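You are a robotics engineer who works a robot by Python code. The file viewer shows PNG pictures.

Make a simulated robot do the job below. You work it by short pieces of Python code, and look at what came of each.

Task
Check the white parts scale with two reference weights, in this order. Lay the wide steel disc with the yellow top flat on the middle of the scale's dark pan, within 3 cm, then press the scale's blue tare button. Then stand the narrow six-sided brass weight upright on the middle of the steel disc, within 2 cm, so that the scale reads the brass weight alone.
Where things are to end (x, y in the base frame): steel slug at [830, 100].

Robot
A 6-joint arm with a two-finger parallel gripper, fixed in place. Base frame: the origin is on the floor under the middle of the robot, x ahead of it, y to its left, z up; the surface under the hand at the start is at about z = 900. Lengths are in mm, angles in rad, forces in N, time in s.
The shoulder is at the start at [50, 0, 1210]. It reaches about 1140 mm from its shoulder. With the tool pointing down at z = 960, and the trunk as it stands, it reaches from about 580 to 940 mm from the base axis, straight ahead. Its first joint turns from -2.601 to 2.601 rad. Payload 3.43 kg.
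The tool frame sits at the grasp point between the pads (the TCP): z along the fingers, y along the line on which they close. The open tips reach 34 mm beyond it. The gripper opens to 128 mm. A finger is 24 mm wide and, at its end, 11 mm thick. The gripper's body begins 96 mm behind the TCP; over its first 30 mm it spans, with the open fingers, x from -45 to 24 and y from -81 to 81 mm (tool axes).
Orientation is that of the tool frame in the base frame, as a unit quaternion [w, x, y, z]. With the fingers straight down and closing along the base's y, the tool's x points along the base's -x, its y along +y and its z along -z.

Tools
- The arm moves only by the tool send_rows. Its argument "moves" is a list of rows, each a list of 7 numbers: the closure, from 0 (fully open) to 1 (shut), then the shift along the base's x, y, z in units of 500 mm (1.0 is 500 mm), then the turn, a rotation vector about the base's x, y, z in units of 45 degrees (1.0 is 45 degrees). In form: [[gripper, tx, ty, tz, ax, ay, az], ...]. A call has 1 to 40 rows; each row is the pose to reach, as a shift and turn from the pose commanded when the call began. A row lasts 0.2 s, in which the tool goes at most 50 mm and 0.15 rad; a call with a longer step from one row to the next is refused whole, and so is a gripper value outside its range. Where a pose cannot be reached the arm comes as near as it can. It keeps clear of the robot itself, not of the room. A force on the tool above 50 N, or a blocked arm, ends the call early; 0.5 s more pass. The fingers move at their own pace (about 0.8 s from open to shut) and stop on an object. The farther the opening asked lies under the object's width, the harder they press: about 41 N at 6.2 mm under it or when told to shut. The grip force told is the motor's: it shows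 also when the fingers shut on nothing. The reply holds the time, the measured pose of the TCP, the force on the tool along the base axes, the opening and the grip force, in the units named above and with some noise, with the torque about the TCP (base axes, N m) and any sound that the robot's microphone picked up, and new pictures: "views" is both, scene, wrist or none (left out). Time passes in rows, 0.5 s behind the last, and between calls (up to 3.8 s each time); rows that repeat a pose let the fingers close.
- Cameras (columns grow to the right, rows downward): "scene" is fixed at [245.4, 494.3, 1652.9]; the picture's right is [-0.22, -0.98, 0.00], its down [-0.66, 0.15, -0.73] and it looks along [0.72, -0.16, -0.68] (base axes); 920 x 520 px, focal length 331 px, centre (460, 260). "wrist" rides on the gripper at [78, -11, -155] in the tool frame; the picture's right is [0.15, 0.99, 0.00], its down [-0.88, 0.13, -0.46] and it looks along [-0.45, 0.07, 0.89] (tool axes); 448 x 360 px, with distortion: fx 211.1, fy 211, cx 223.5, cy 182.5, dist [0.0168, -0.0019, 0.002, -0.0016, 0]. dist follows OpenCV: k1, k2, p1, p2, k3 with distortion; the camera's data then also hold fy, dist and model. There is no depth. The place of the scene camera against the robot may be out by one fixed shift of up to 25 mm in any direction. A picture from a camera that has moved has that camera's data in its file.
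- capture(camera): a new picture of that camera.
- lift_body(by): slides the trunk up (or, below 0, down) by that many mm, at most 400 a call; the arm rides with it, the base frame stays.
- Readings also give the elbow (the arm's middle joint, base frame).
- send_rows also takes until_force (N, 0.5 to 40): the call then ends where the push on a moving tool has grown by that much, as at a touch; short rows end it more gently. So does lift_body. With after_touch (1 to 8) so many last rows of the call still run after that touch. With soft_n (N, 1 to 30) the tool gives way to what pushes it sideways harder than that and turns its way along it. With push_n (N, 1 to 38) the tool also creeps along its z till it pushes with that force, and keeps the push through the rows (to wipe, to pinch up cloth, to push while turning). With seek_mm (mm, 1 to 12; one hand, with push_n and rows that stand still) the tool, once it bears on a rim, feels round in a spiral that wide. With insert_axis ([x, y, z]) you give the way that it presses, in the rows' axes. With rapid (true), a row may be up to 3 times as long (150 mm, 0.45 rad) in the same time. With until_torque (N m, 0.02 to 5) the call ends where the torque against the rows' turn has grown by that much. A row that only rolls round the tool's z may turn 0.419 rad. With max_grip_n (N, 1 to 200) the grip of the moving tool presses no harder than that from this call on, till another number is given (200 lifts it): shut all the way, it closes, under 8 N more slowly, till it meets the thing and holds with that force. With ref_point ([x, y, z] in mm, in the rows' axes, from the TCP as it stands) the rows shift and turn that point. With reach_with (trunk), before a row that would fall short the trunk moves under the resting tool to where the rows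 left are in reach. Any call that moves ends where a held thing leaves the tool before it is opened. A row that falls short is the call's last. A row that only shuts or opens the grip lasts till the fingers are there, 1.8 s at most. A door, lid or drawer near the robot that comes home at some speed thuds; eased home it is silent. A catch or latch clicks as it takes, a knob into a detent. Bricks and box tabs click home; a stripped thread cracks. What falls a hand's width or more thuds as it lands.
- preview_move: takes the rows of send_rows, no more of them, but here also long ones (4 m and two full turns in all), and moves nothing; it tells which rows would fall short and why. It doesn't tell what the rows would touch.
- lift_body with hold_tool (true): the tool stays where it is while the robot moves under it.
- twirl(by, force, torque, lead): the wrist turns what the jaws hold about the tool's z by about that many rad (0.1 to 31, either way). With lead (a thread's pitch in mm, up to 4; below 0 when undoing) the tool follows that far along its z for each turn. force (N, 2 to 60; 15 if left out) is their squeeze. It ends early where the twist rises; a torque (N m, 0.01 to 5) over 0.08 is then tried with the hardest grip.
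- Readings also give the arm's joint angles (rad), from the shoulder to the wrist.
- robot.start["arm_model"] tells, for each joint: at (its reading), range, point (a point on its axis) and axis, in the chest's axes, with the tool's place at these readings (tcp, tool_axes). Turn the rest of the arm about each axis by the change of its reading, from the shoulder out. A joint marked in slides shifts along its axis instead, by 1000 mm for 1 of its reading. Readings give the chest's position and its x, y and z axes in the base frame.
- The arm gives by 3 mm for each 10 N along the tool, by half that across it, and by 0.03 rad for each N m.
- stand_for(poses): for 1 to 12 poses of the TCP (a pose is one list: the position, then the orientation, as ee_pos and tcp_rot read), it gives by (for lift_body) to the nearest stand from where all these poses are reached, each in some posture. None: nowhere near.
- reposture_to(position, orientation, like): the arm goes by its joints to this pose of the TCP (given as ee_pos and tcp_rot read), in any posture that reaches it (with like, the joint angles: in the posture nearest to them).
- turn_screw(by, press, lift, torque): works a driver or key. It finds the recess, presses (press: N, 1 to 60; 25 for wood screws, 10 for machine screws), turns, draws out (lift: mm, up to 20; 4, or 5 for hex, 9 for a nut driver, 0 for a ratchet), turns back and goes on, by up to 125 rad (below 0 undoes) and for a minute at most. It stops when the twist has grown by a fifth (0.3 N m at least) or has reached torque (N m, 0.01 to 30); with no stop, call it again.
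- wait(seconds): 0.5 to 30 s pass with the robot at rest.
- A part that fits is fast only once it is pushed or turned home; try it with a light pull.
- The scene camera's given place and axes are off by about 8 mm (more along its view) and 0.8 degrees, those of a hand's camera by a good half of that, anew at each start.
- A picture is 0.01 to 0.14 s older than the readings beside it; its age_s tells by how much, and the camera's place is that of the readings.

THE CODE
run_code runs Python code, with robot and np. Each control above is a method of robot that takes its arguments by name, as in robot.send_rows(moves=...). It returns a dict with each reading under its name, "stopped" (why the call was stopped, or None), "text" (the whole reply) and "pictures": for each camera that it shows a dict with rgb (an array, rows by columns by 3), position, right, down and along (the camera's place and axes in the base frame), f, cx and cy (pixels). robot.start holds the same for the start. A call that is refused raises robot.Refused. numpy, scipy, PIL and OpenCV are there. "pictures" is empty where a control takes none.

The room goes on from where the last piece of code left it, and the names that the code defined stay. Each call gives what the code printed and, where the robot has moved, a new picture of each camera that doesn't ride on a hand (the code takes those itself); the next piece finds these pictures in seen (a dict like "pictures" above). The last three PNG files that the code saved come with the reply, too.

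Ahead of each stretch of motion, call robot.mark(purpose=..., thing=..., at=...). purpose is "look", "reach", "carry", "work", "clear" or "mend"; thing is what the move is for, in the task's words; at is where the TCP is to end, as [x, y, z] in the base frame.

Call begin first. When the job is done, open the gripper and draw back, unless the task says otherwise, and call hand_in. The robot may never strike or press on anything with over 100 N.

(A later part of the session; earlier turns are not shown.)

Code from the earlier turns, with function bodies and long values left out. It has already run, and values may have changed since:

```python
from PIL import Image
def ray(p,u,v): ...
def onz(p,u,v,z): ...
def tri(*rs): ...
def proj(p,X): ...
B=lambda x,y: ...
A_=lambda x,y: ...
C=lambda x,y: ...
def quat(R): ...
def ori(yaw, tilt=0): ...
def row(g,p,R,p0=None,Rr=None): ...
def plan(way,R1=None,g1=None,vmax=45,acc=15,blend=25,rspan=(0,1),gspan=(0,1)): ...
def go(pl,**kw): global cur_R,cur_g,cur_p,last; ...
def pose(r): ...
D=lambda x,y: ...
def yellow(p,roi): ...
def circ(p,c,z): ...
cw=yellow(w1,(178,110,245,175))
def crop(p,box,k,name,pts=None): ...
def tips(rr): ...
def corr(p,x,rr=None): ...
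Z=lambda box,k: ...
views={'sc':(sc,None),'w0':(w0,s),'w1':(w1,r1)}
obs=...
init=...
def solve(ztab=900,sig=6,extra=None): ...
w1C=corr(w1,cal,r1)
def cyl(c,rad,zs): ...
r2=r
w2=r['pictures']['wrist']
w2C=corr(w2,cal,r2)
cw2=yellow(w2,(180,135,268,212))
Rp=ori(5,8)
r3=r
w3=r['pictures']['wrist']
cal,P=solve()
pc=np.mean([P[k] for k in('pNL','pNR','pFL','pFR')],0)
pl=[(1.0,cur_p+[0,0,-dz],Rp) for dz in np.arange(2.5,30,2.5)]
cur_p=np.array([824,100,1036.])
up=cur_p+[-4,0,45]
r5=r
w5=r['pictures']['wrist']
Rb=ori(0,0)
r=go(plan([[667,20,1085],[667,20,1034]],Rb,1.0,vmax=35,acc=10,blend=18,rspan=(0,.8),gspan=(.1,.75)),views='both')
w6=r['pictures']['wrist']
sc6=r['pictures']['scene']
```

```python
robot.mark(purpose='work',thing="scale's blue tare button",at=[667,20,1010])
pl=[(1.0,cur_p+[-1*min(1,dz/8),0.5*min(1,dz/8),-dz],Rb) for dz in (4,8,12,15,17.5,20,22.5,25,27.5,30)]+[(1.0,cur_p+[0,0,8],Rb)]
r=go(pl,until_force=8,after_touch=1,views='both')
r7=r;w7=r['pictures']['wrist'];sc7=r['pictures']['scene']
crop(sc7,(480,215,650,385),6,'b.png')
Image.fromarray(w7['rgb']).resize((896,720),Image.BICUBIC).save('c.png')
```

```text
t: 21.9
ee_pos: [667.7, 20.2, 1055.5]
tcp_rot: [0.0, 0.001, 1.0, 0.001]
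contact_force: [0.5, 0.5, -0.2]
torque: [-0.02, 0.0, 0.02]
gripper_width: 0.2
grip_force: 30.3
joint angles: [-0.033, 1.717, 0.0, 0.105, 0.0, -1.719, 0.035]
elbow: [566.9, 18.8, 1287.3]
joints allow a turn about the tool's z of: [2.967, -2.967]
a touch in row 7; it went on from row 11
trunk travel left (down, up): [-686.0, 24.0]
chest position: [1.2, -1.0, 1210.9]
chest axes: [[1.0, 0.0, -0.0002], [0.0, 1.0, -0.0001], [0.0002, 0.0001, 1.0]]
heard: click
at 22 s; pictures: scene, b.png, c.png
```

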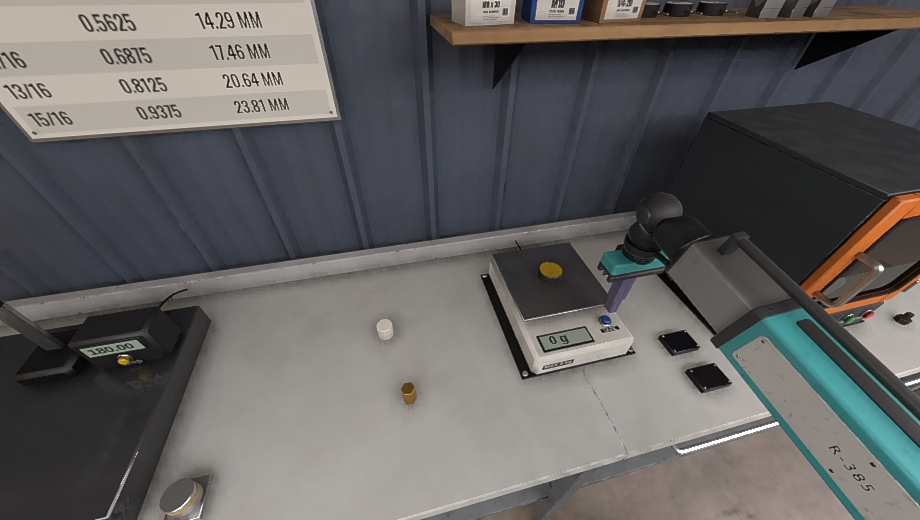

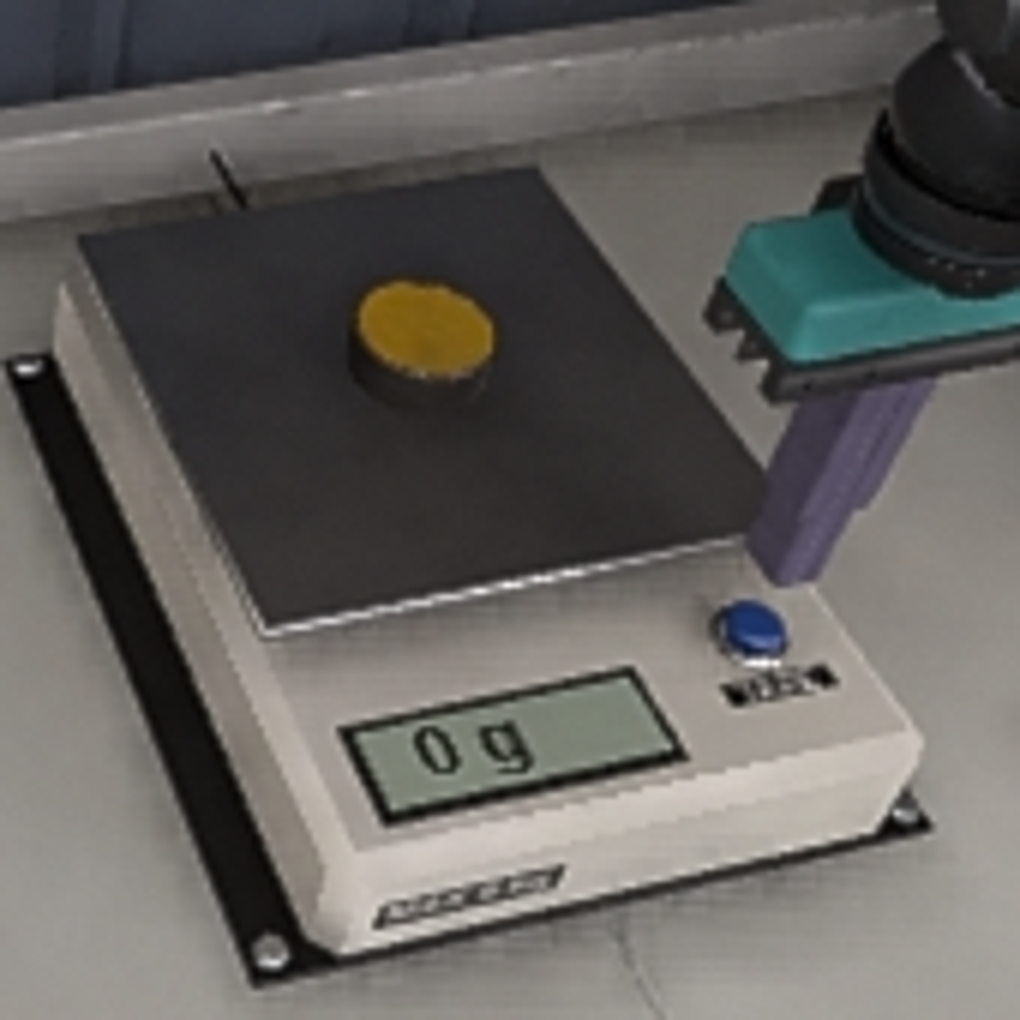

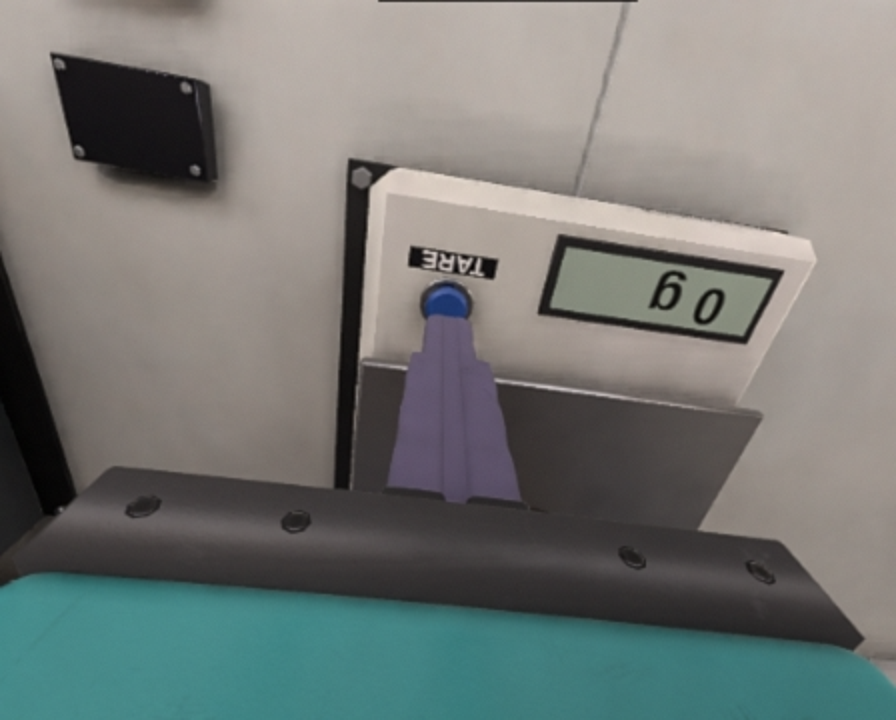

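```python
cur_p=np.array([667,20,1055.5])
Rh=ori(24,0)
robot.mark(purpose='reach',thing='narrow six-sided brass weight',at=[619.6,521.4,948])
r=go(plan([[655,270,1072],[619.6,521.4,1060],[619.6,521.4,1005]],Rh,0.45,vmax=45,acc=14,blend=20,rspan=(.05,.85),gspan=(.2,.7)),views='wrist')
r8=r;w8=r['pictures']['wrist']
w8C=corr(w8,cal,r8)
def hexp(c,rad,a0,zs): 
    a=np.radians(a0+60*np.arange(6));return np.vstack([np.c_[c[0]+rad*np.cos(a),c[1]+rad*np.sin(a),np.full(6,z)] for z in zs])
crop(w8,(164,100,284,210),10,'c.png',proj(w8C,hexp([619.6,521.4],16,24,[945.7,897.2])))
c5=yellow(w5,(185,120,262,190));c7=yellow(sc7,(533,255,568,285))
for z in (1014,1018,1022): print(z,circ(corr(w5,cal,r5),c5,z),circ(corr(sc7,cal),c7,z))
```

```text
t: 25.7
ee_pos: [620.9, 518.7, 1005.4]
tcp_rot: [0.001, -0.206, 0.978, 0.001]
contact_force: [-0.5, -0.8, 0.3]
torque: [-0.02, -0.02, 0.0]
gripper_width: 70.0
grip_force: 0.0
joint angles: [-0.738, 1.623, 0.0, 0.251, 0.0, -1.621, 0.321]
elbow: [545.7, 449.6, 1245.7]
joints allow a turn about the tool's z of: [2.618, -3.316]
trunk travel left (down, up): [-686.0, 24.0]
chest position: [0.9, -1.0, 1211.0]
chest axes: [[1.0, 0.0, 0.0001], [0.0, 1.0, -0.0001], [-0.0001, 0.0001, 1.0]]
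1014 (array([829.57,  99.45]), np.float64(59.4)) (array([831.58,  97.4 ]), np.float64(58.1))
1018 (array([827.47,  99.01]), np.float64(58.3)) (array([827.98,  99.91]), np.float64(57.7))
1022 (array([825.36,  98.57]), np.float64(57.1)) (array([824.37, 102.42]), np.float64(57.3))
at 26 s; pictures: scene, c.png
```

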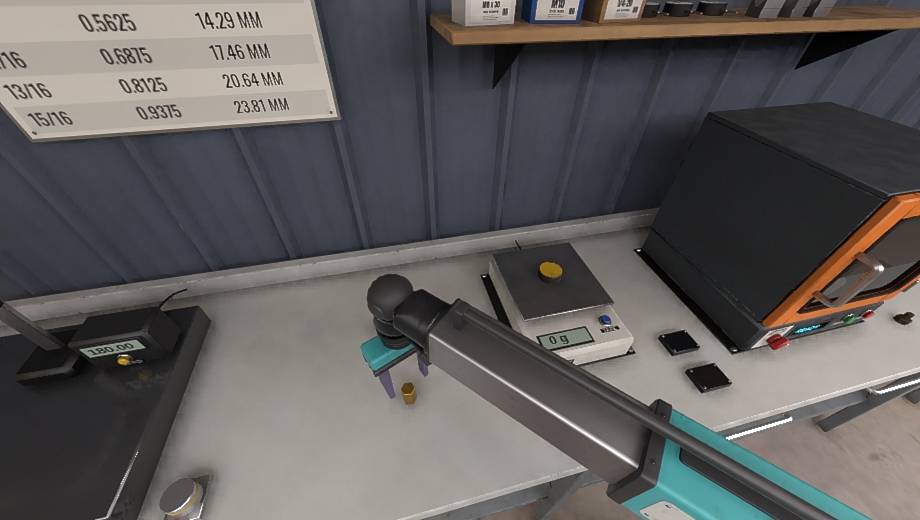

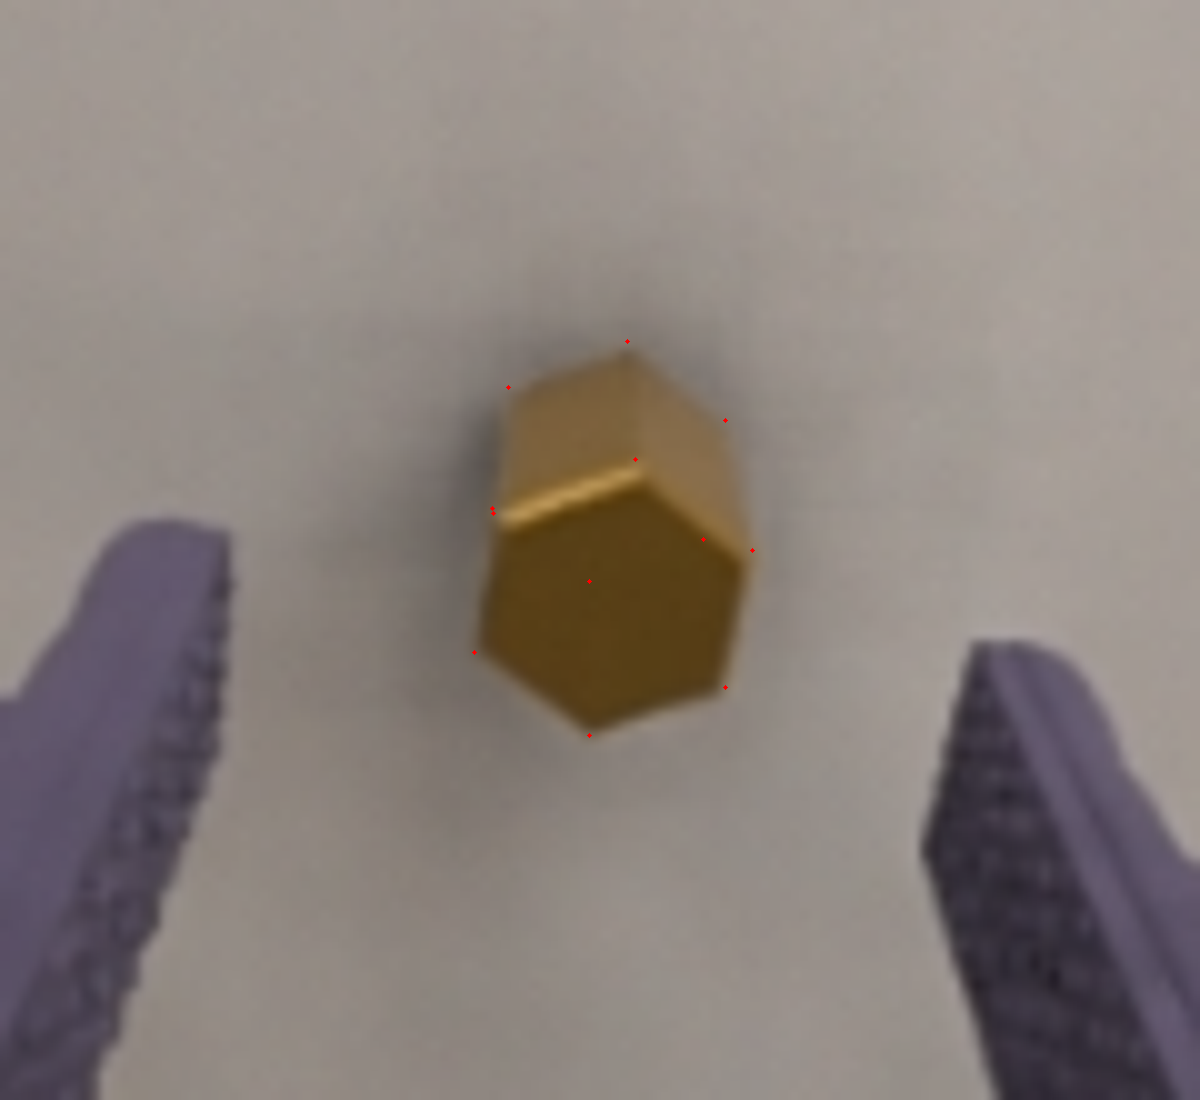

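```python
gh=np.array([618.9,523.2,946.])
pl=plan([gh],g1=0.52,vmax=22,acc=8)
r=go(pl+[(0.66,gh,Rh),(1.0,gh,Rh)],views='wrist')
r9=r;w9=r['pictures']['wrist']
Image.fromarray(w9['rgb']).resize((1344,1080),Image.BICUBIC).save('c.png')
```

```text
t: 28.6
ee_pos: [619.3, 523.2, 946.1]
tcp_rot: [0.001, -0.206, 0.978, 0.0]
contact_force: [0.5, 0.3, -0.2]
mean force: [0.2, 0.03, 0.36]
torque: [0.02, 0.03, 0.02]
gripper_width: 27.3
grip_force: 40.4
joint angles: [-0.742, 1.548, 0.0, 0.253, 0.0, -1.546, 0.326]
elbow: [544.4, 455.5, 1195.8]
joints allow a turn about the tool's z of: [2.618, -3.316]
trunk travel left (down, up): [-686.0, 24.0]
chest position: [0.9, -1.0, 1211.0]
chest axes: [[1.0, 0.0, 0.0001], [0.0, 1.0, -0.0001], [-0.0001, 0.0001, 1.0]]
at 29 s; pictures: scene, c.png
```

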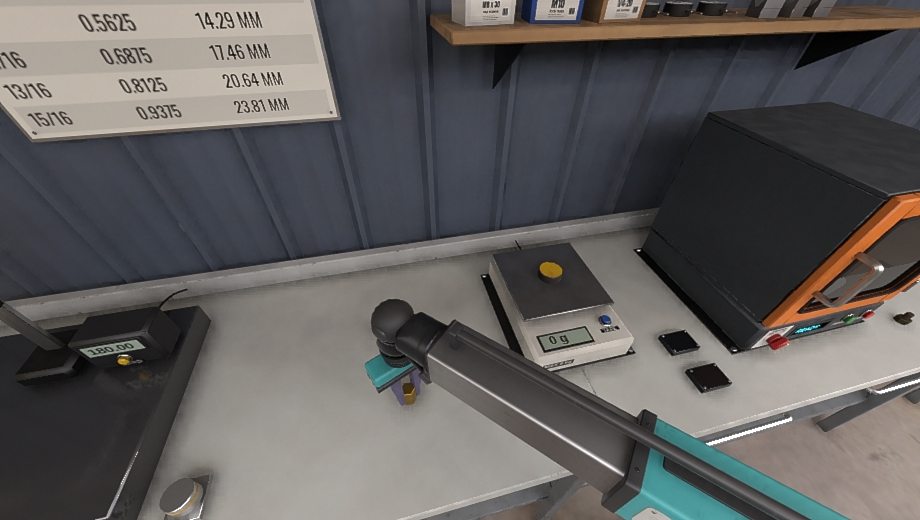

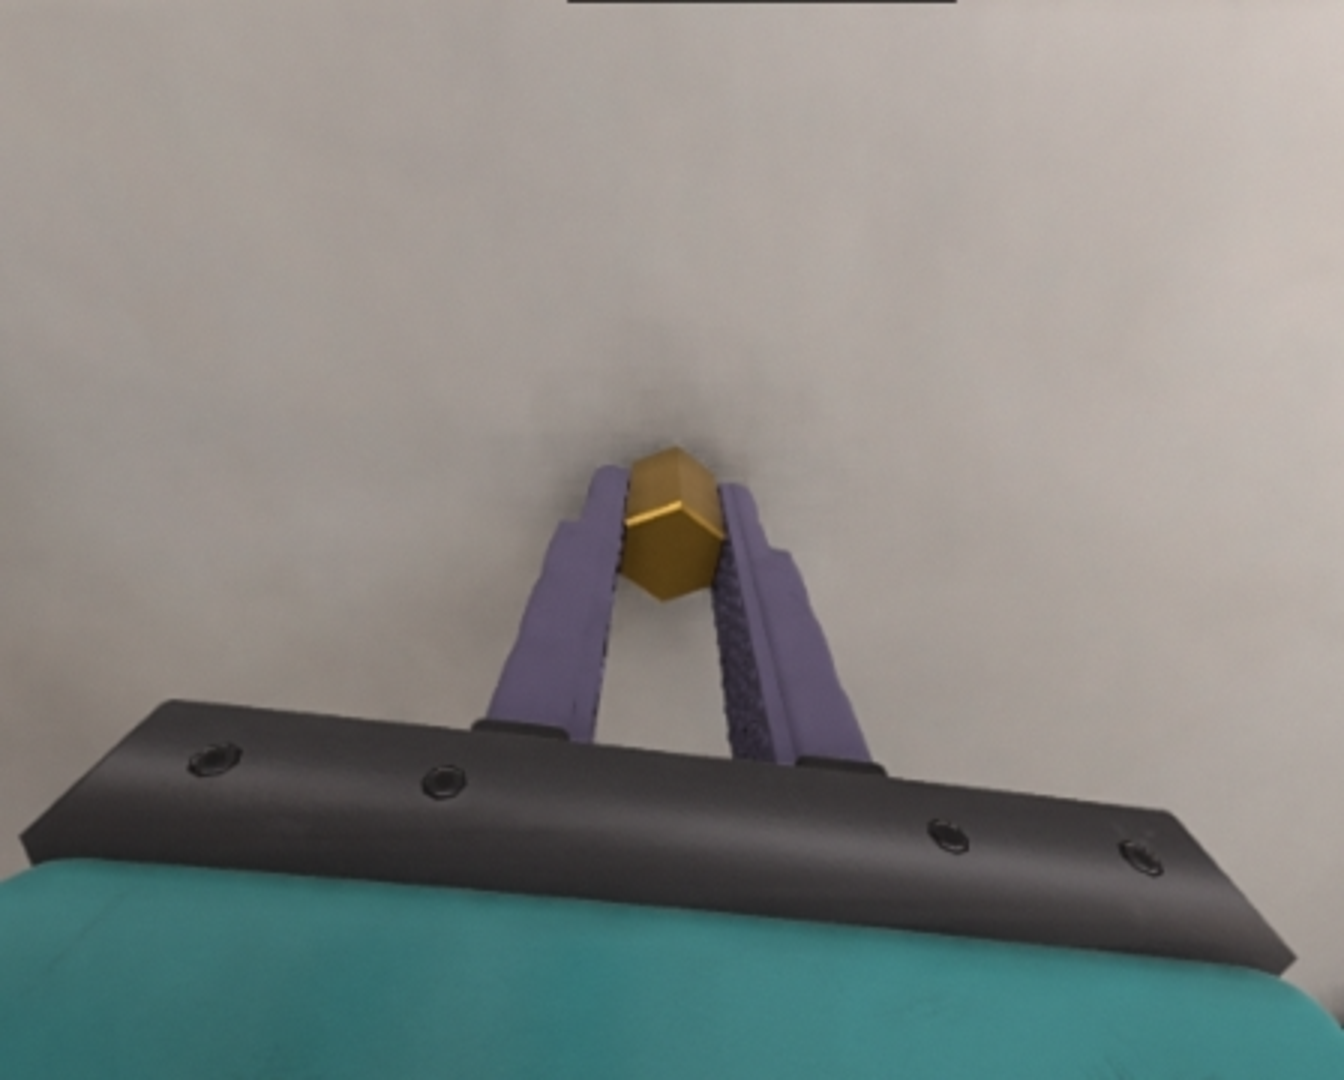

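```python
Rq=ori(5,0)
robot.mark(purpose='carry',thing='narrow six-sided brass weight',at=[828,99.5,1067])
r=go(plan([[619,523,1060],[730,300,1112],[827,99.5,1125],[827,99.5,1082]],Rq,1.0,vmax=42,acc=10,blend=22,rspan=(.15,.85)),views='both')
r10=r;w10=r['pictures']['wrist']
crop(r['pictures']['scene'],(480,195,650,365),6,'b.png')
crop(w10,(164,110,284,220),9,'c.png',proj(corr(w10,cal,r10),cyl([828,99.3],29.2,[1018])))
```

```text
t: 32.9
ee_pos: [827.9, 99.6, 1083.2]
tcp_rot: [0.001, -0.043, 0.999, 0.001]
contact_force: [-0.8, -0.1, -2.7]
torque: [-0.02, 0.01, -0.04]
gripper_width: 27.3
grip_force: 40.6
joint angles: [-0.126, 1.721, 0.0, 0.272, 0.002, -1.719, 0.038]
elbow: [729.7, 85.9, 1312.2]
joints allow a turn about the tool's z of: [2.967, -2.967]
trunk travel left (down, up): [-686.0, 24.0]
chest position: [1.2, -1.0, 1211.0]
chest axes: [[1.0, 0.0, -0.0002], [0.0, 1.0, -0.0001], [0.0002, 0.0001, 1.0]]
at 33 s; pictures: scene, b.png, c.png
```

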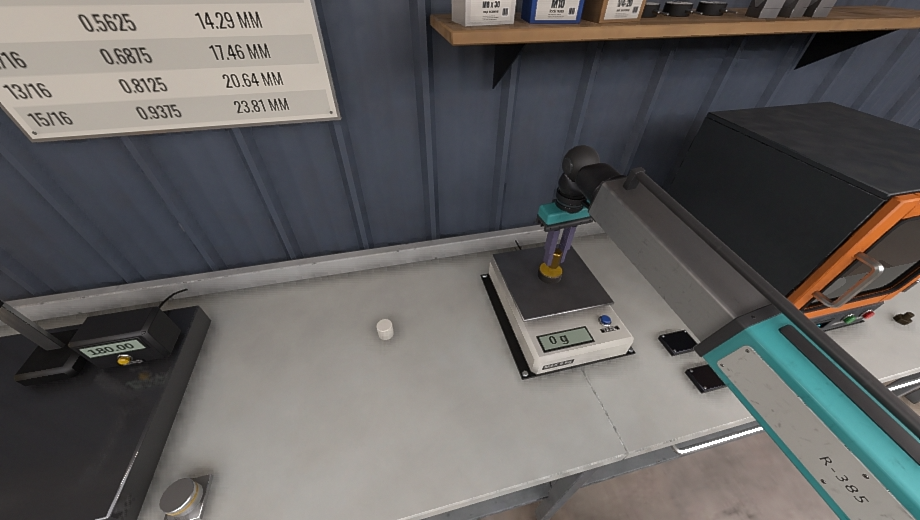

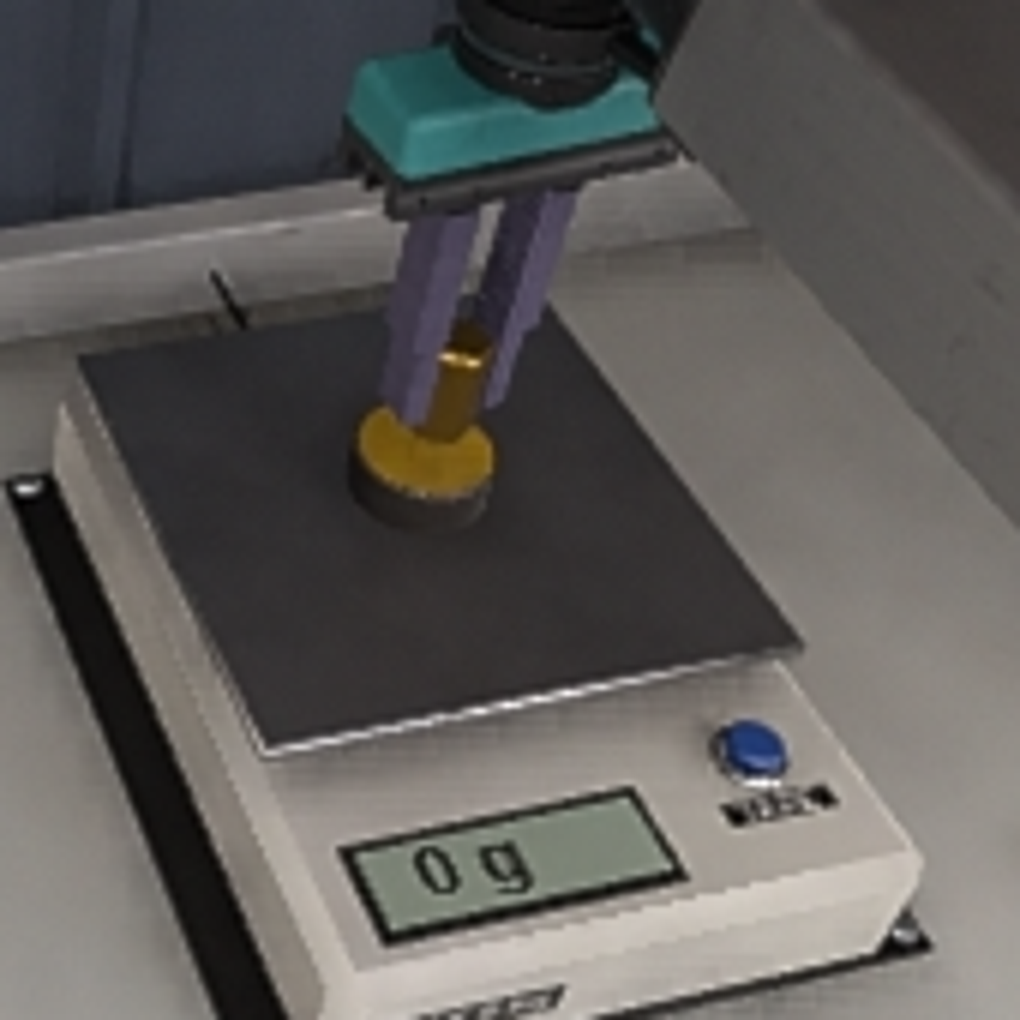

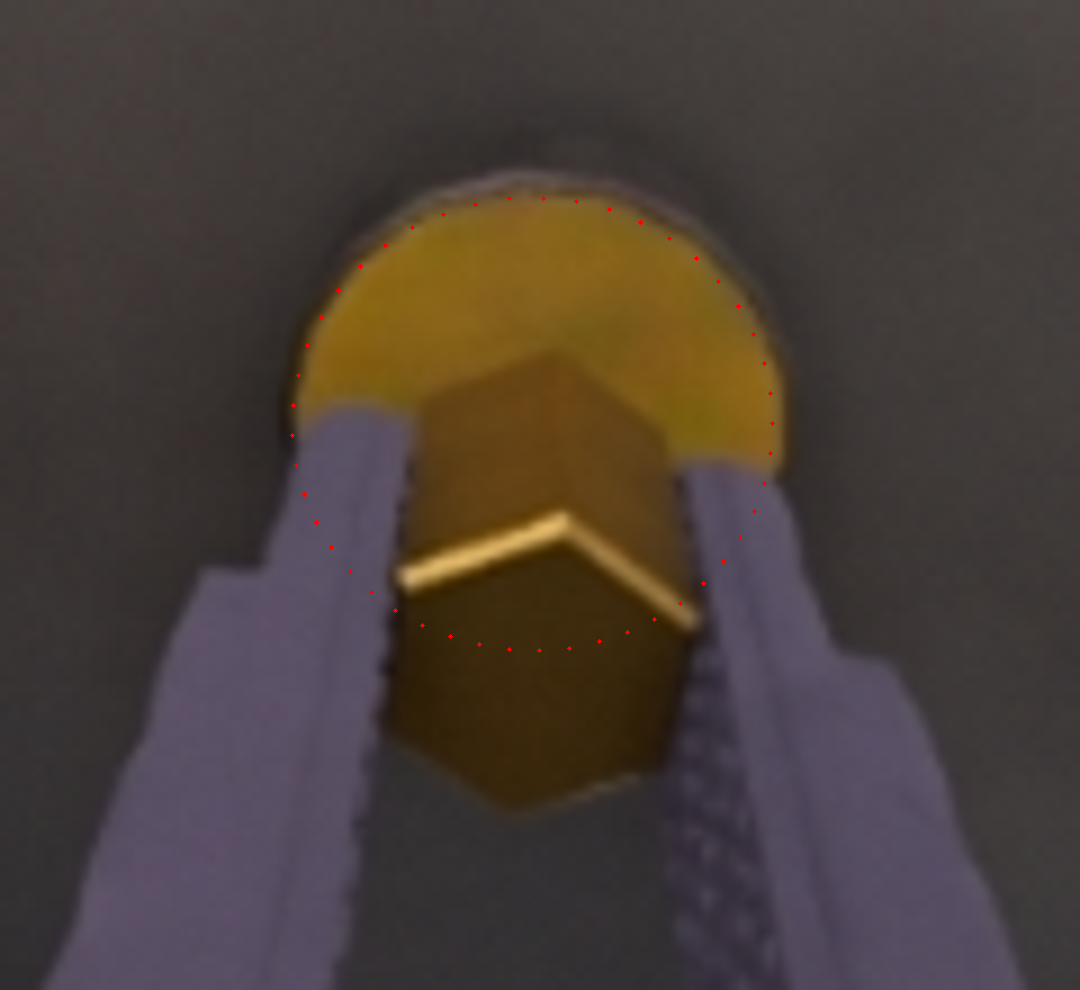

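```python
pl=[(1.0,cur_p+[0,0,-dz],Rq) for dz in (4,8,11,13,15,17,19,21,23,25)]
r=go(pl,until_force=3.5,views='both')
r11=r
crop(r['pictures']['scene'],(480,195,650,365),6,'b.png')
crop(r['pictures']['wrist'],(164,110,284,220),7,'c.png')
```

```text
t: 35.0
ee_pos: [828.6, 99.3, 1066.7]
tcp_rot: [0.001, -0.043, 0.999, 0.001]
contact_force: [0.2, 0.2, -2.2]
torque: [-0.06, 0.0, -0.01]
gripper_width: 27.3
grip_force: 41.1
joint angles: [-0.126, 1.7, 0.0, 0.271, 0.002, -1.698, 0.038]
elbow: [727.4, 83.8, 1299.3]
joints allow a turn about the tool's z of: [2.967, -2.967]
trunk travel left (down, up): [-685.0, 25.0]
chest position: [1.0, -1.0, 1210.9]
chest axes: [[1.0, 0.0, 0.0], [0.0, 1.0, 0.0], [0.0, 0.0, 1.0]]
stopped in row 8: the force on the tool changed by as much as was asked; the commanded pose now lies on the row's line, as far along as the tool got
at 35 s; pictures: scene, b.png, c.png
```

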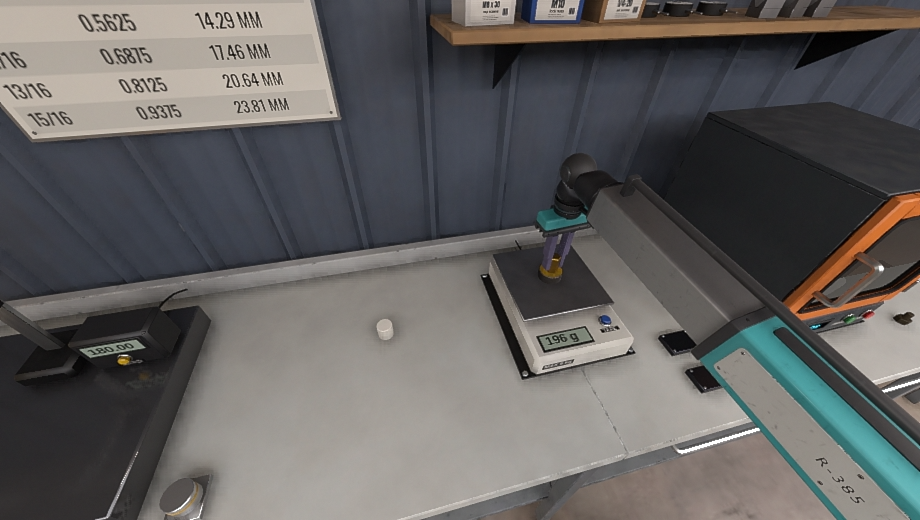

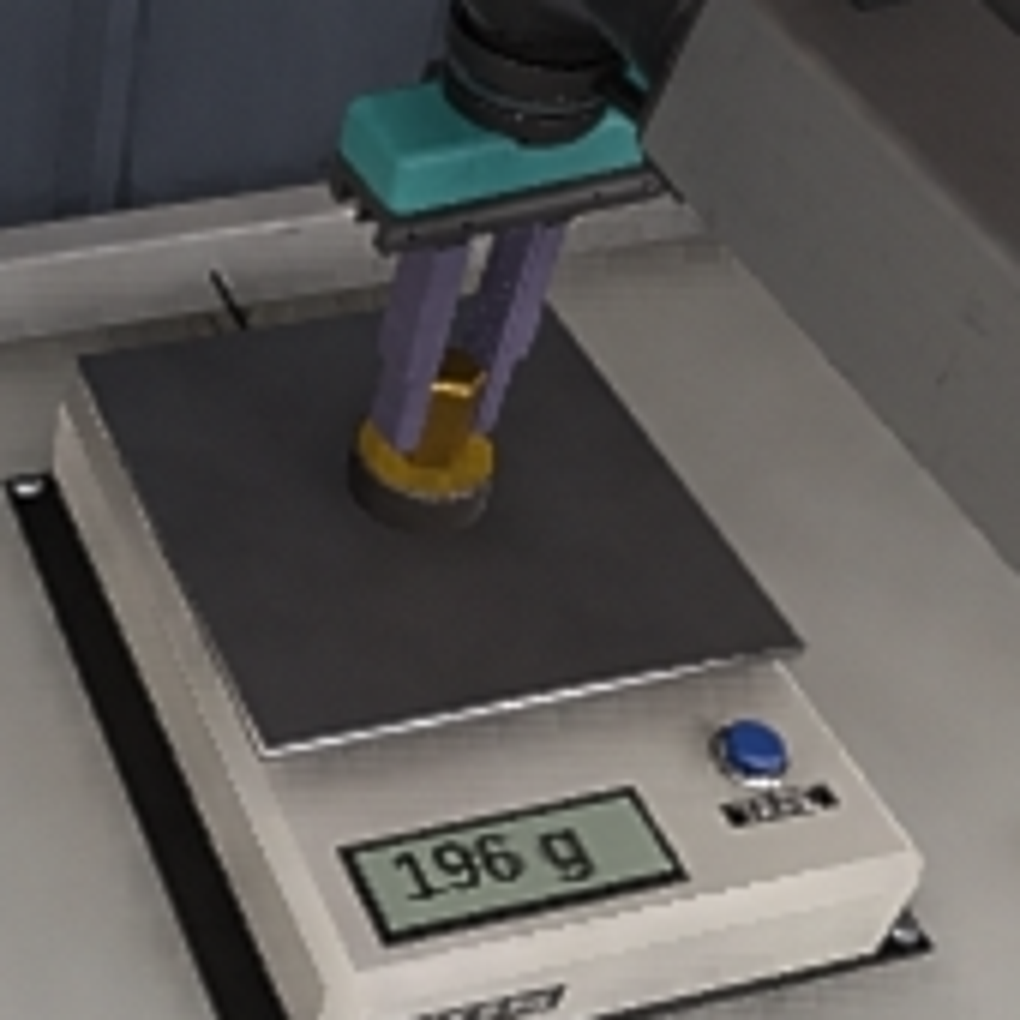

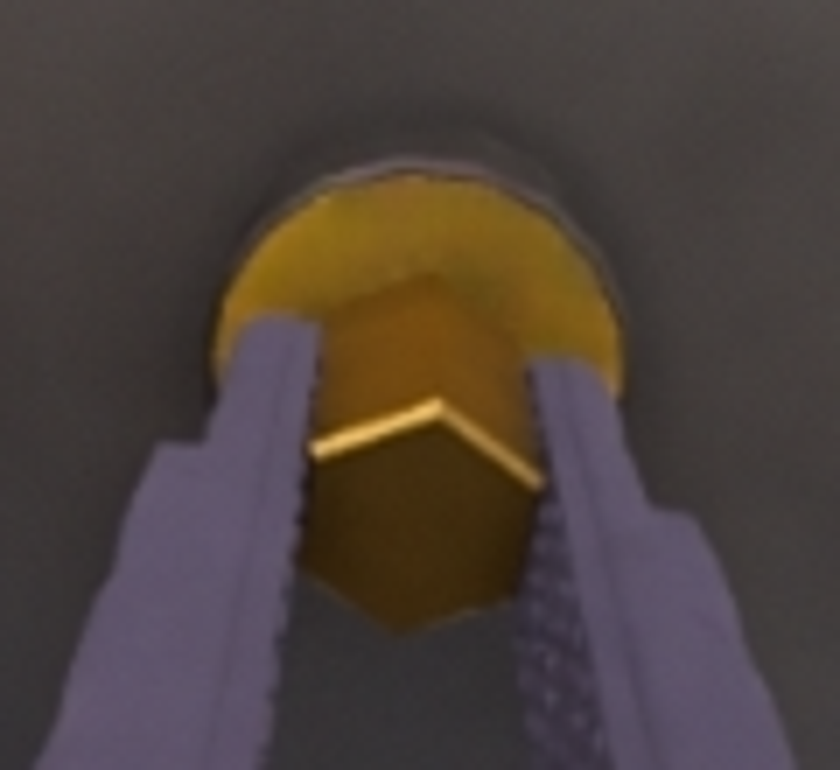

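```python
end=cur_p+[-45,0,135]
robot.mark(purpose='clear',thing='narrow six-sided brass weight',at=end.tolist())
cur_g=0.55
r=go([(0.55,cur_p,Rq)]+plan([cur_p+[0,0,75],end],g1=0.0,vmax=32,acc=10,blend=15,gspan=(0,.8)),views='both')
r12=r;w12=r['pictures']['wrist']
scf=robot.capture(camera='scene')['pictures']['scene']
mdl=np.vstack([cyl([828,99.5],29.2,[1018]),hexp([828,99.5],16,5,[1018,1065])])
crop(scf,(480,215,650,385),6,'b.png')
crop(w12,(174,110,274,210),10,'c.png',proj(corr(w12,cal,r12),mdl))
```

```text
Traceback (most recent call last):
  File "code17", line 5, in <module>
    r=go([(0.55,cur_p,Rq)]+plan([cur_p+[0,0,75],end],g1=0.0,vmax=32,acc=10,blend=15,gspan=(0,.8)),views='both')
  File "code4", line 32, in go
    raise RuntimeError(pv)
RuntimeError: would fall short: row 6, 7, 8, 9 (row 6: the arm would meet the robot's body; short by 26.0 mm and 0.0 rad; no clear posture reaches the last pose from here; it does with the tool turned by [0.192, -0.175, 0.0] rad about the base axes; with reach_with the robot looks for a place from which the rows are in reach)
at 35 s; pictures: scene
```

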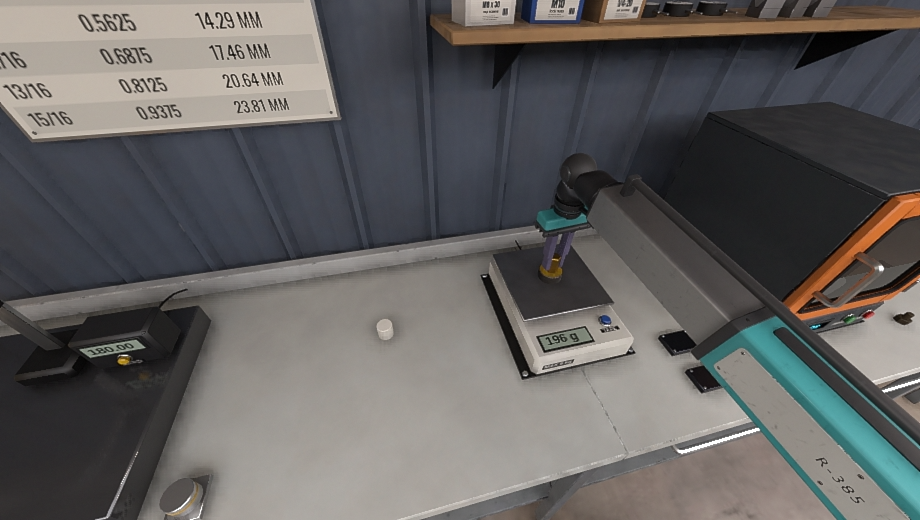

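```python
end=cur_p+[-30,0,125]
robot.mark(purpose='clear',thing='narrow six-sided brass weight',at=end.tolist())
cur_g=0.55
r=go([(0.55,cur_p,Rq)]+plan([cur_p+[0,0,75],end],ori(5,14),g1=0.0,vmax=32,acc=10,blend=15,gspan=(0,.8),rspan=(.25,1)),views='both')
r12=r;w12=r['pictures']['wrist']
scf=robot.capture(camera='scene')['pictures']['scene']
mdl=np.vstack([cyl([828,99.5],29.2,[1018]),hexp([828,99.5],16,5,[1018,1065])])
crop(scf,(480,215,650,385),6,'b.png')
crop(w12,(164,60,274,180),9,'c.png',proj(corr(w12,cal,r12),mdl))
```

```text
t: 37.7
ee_pos: [796.4, 99.1, 1190.3]
tcp_rot: [0.122, -0.045, 0.992, 0.006]
contact_force: [-0.1, 0.6, 0.2]
torque: [-0.02, -0.01, 0.01]
gripper_width: 128.0
grip_force: 0.0
joint angles: [-0.136, 1.876, 0.0, 0.208, -0.01, -1.634, 0.045]
elbow: [643.2, 82.2, 1398.3]
joints allow a turn about the tool's z of: [2.967, -2.967]
trunk travel left (down, up): [-685.0, 25.0]
chest position: [1.1, -1.1, 1211.0]
chest axes: [[1.0, 0.0, 0.0], [0.0, 1.0, 0.0], [0.0, 0.0, 1.0]]
at 38 s; pictures: scene, b.png, c.png
```

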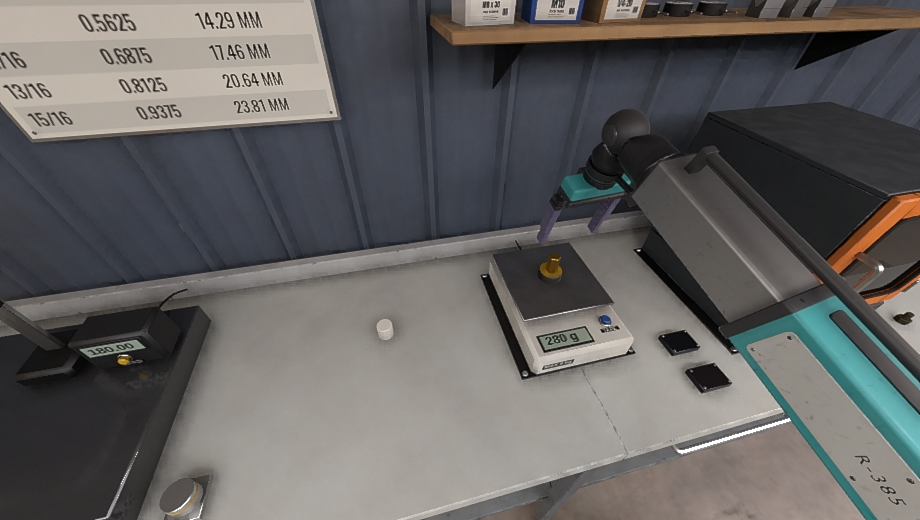

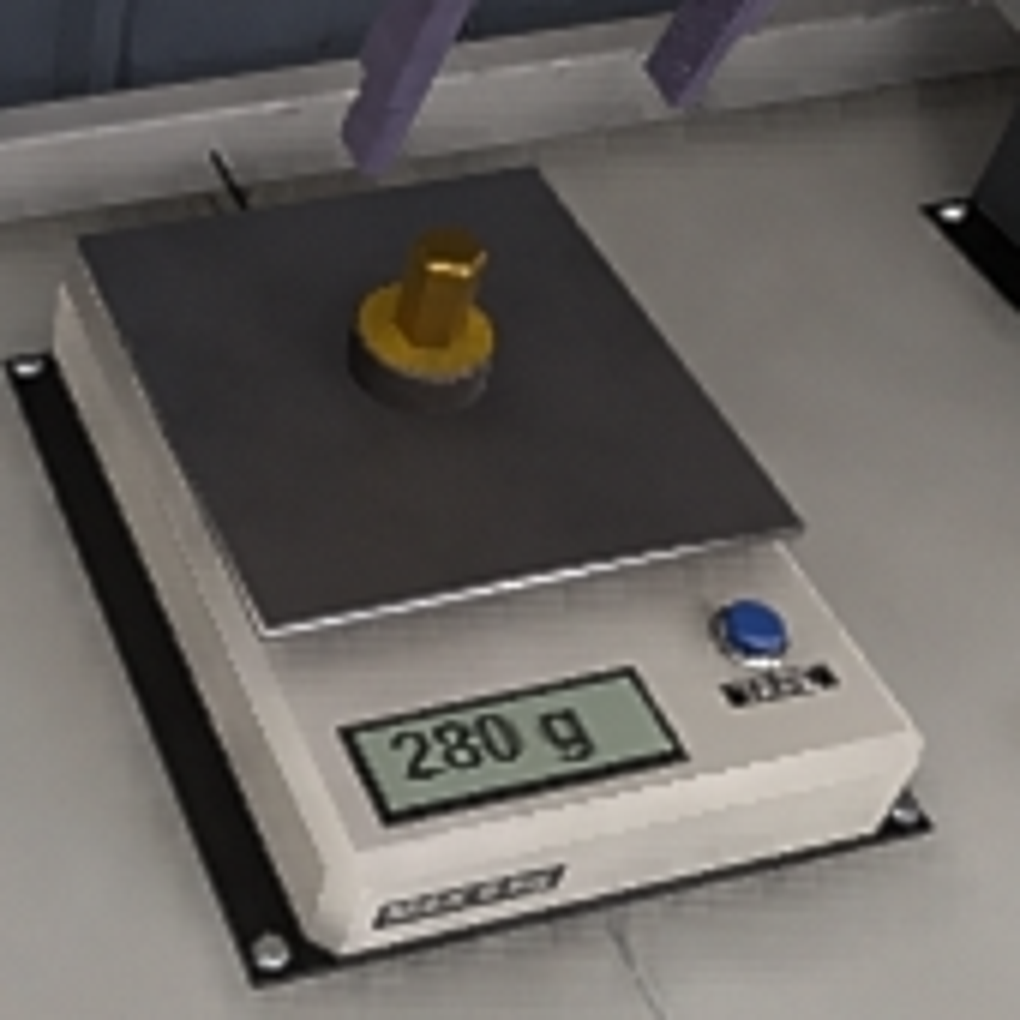

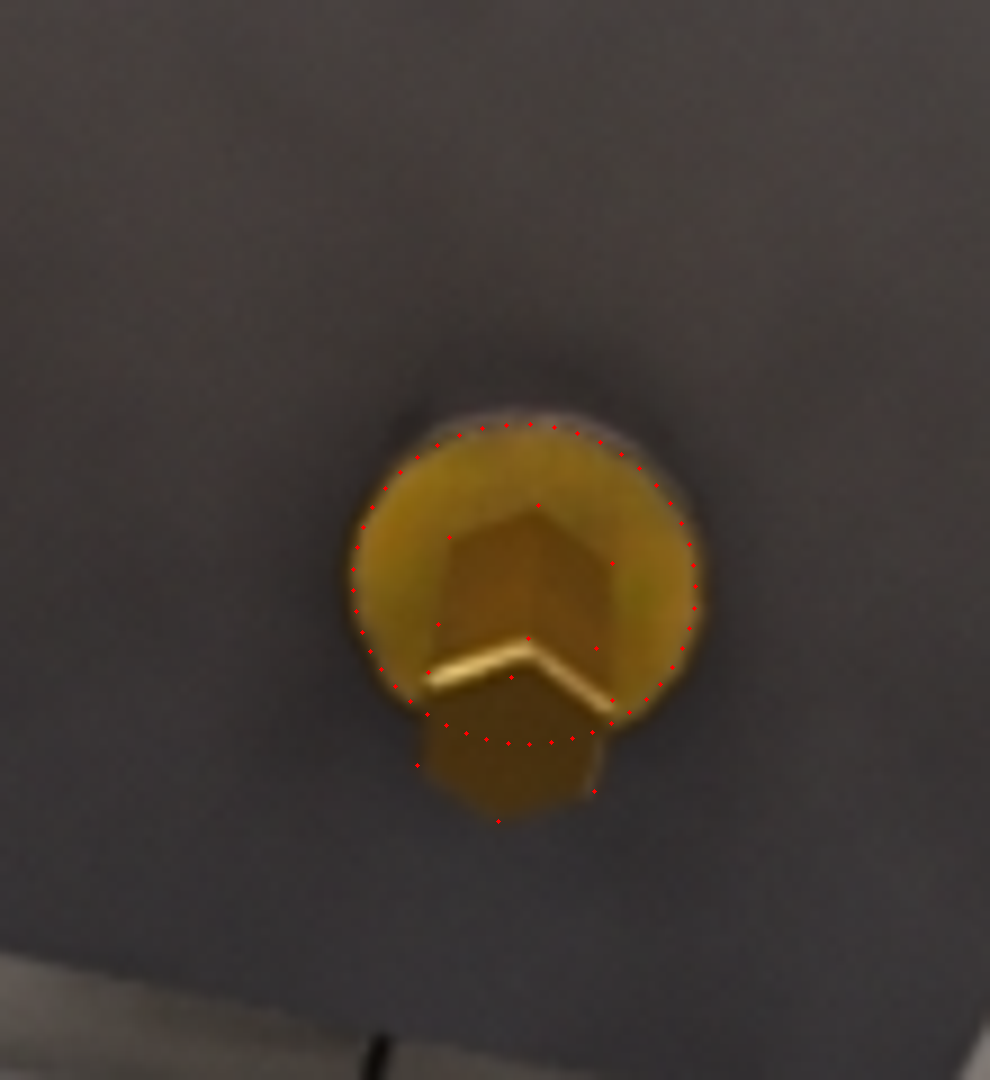

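Request:
hand_in()

```text
Handed in.
```

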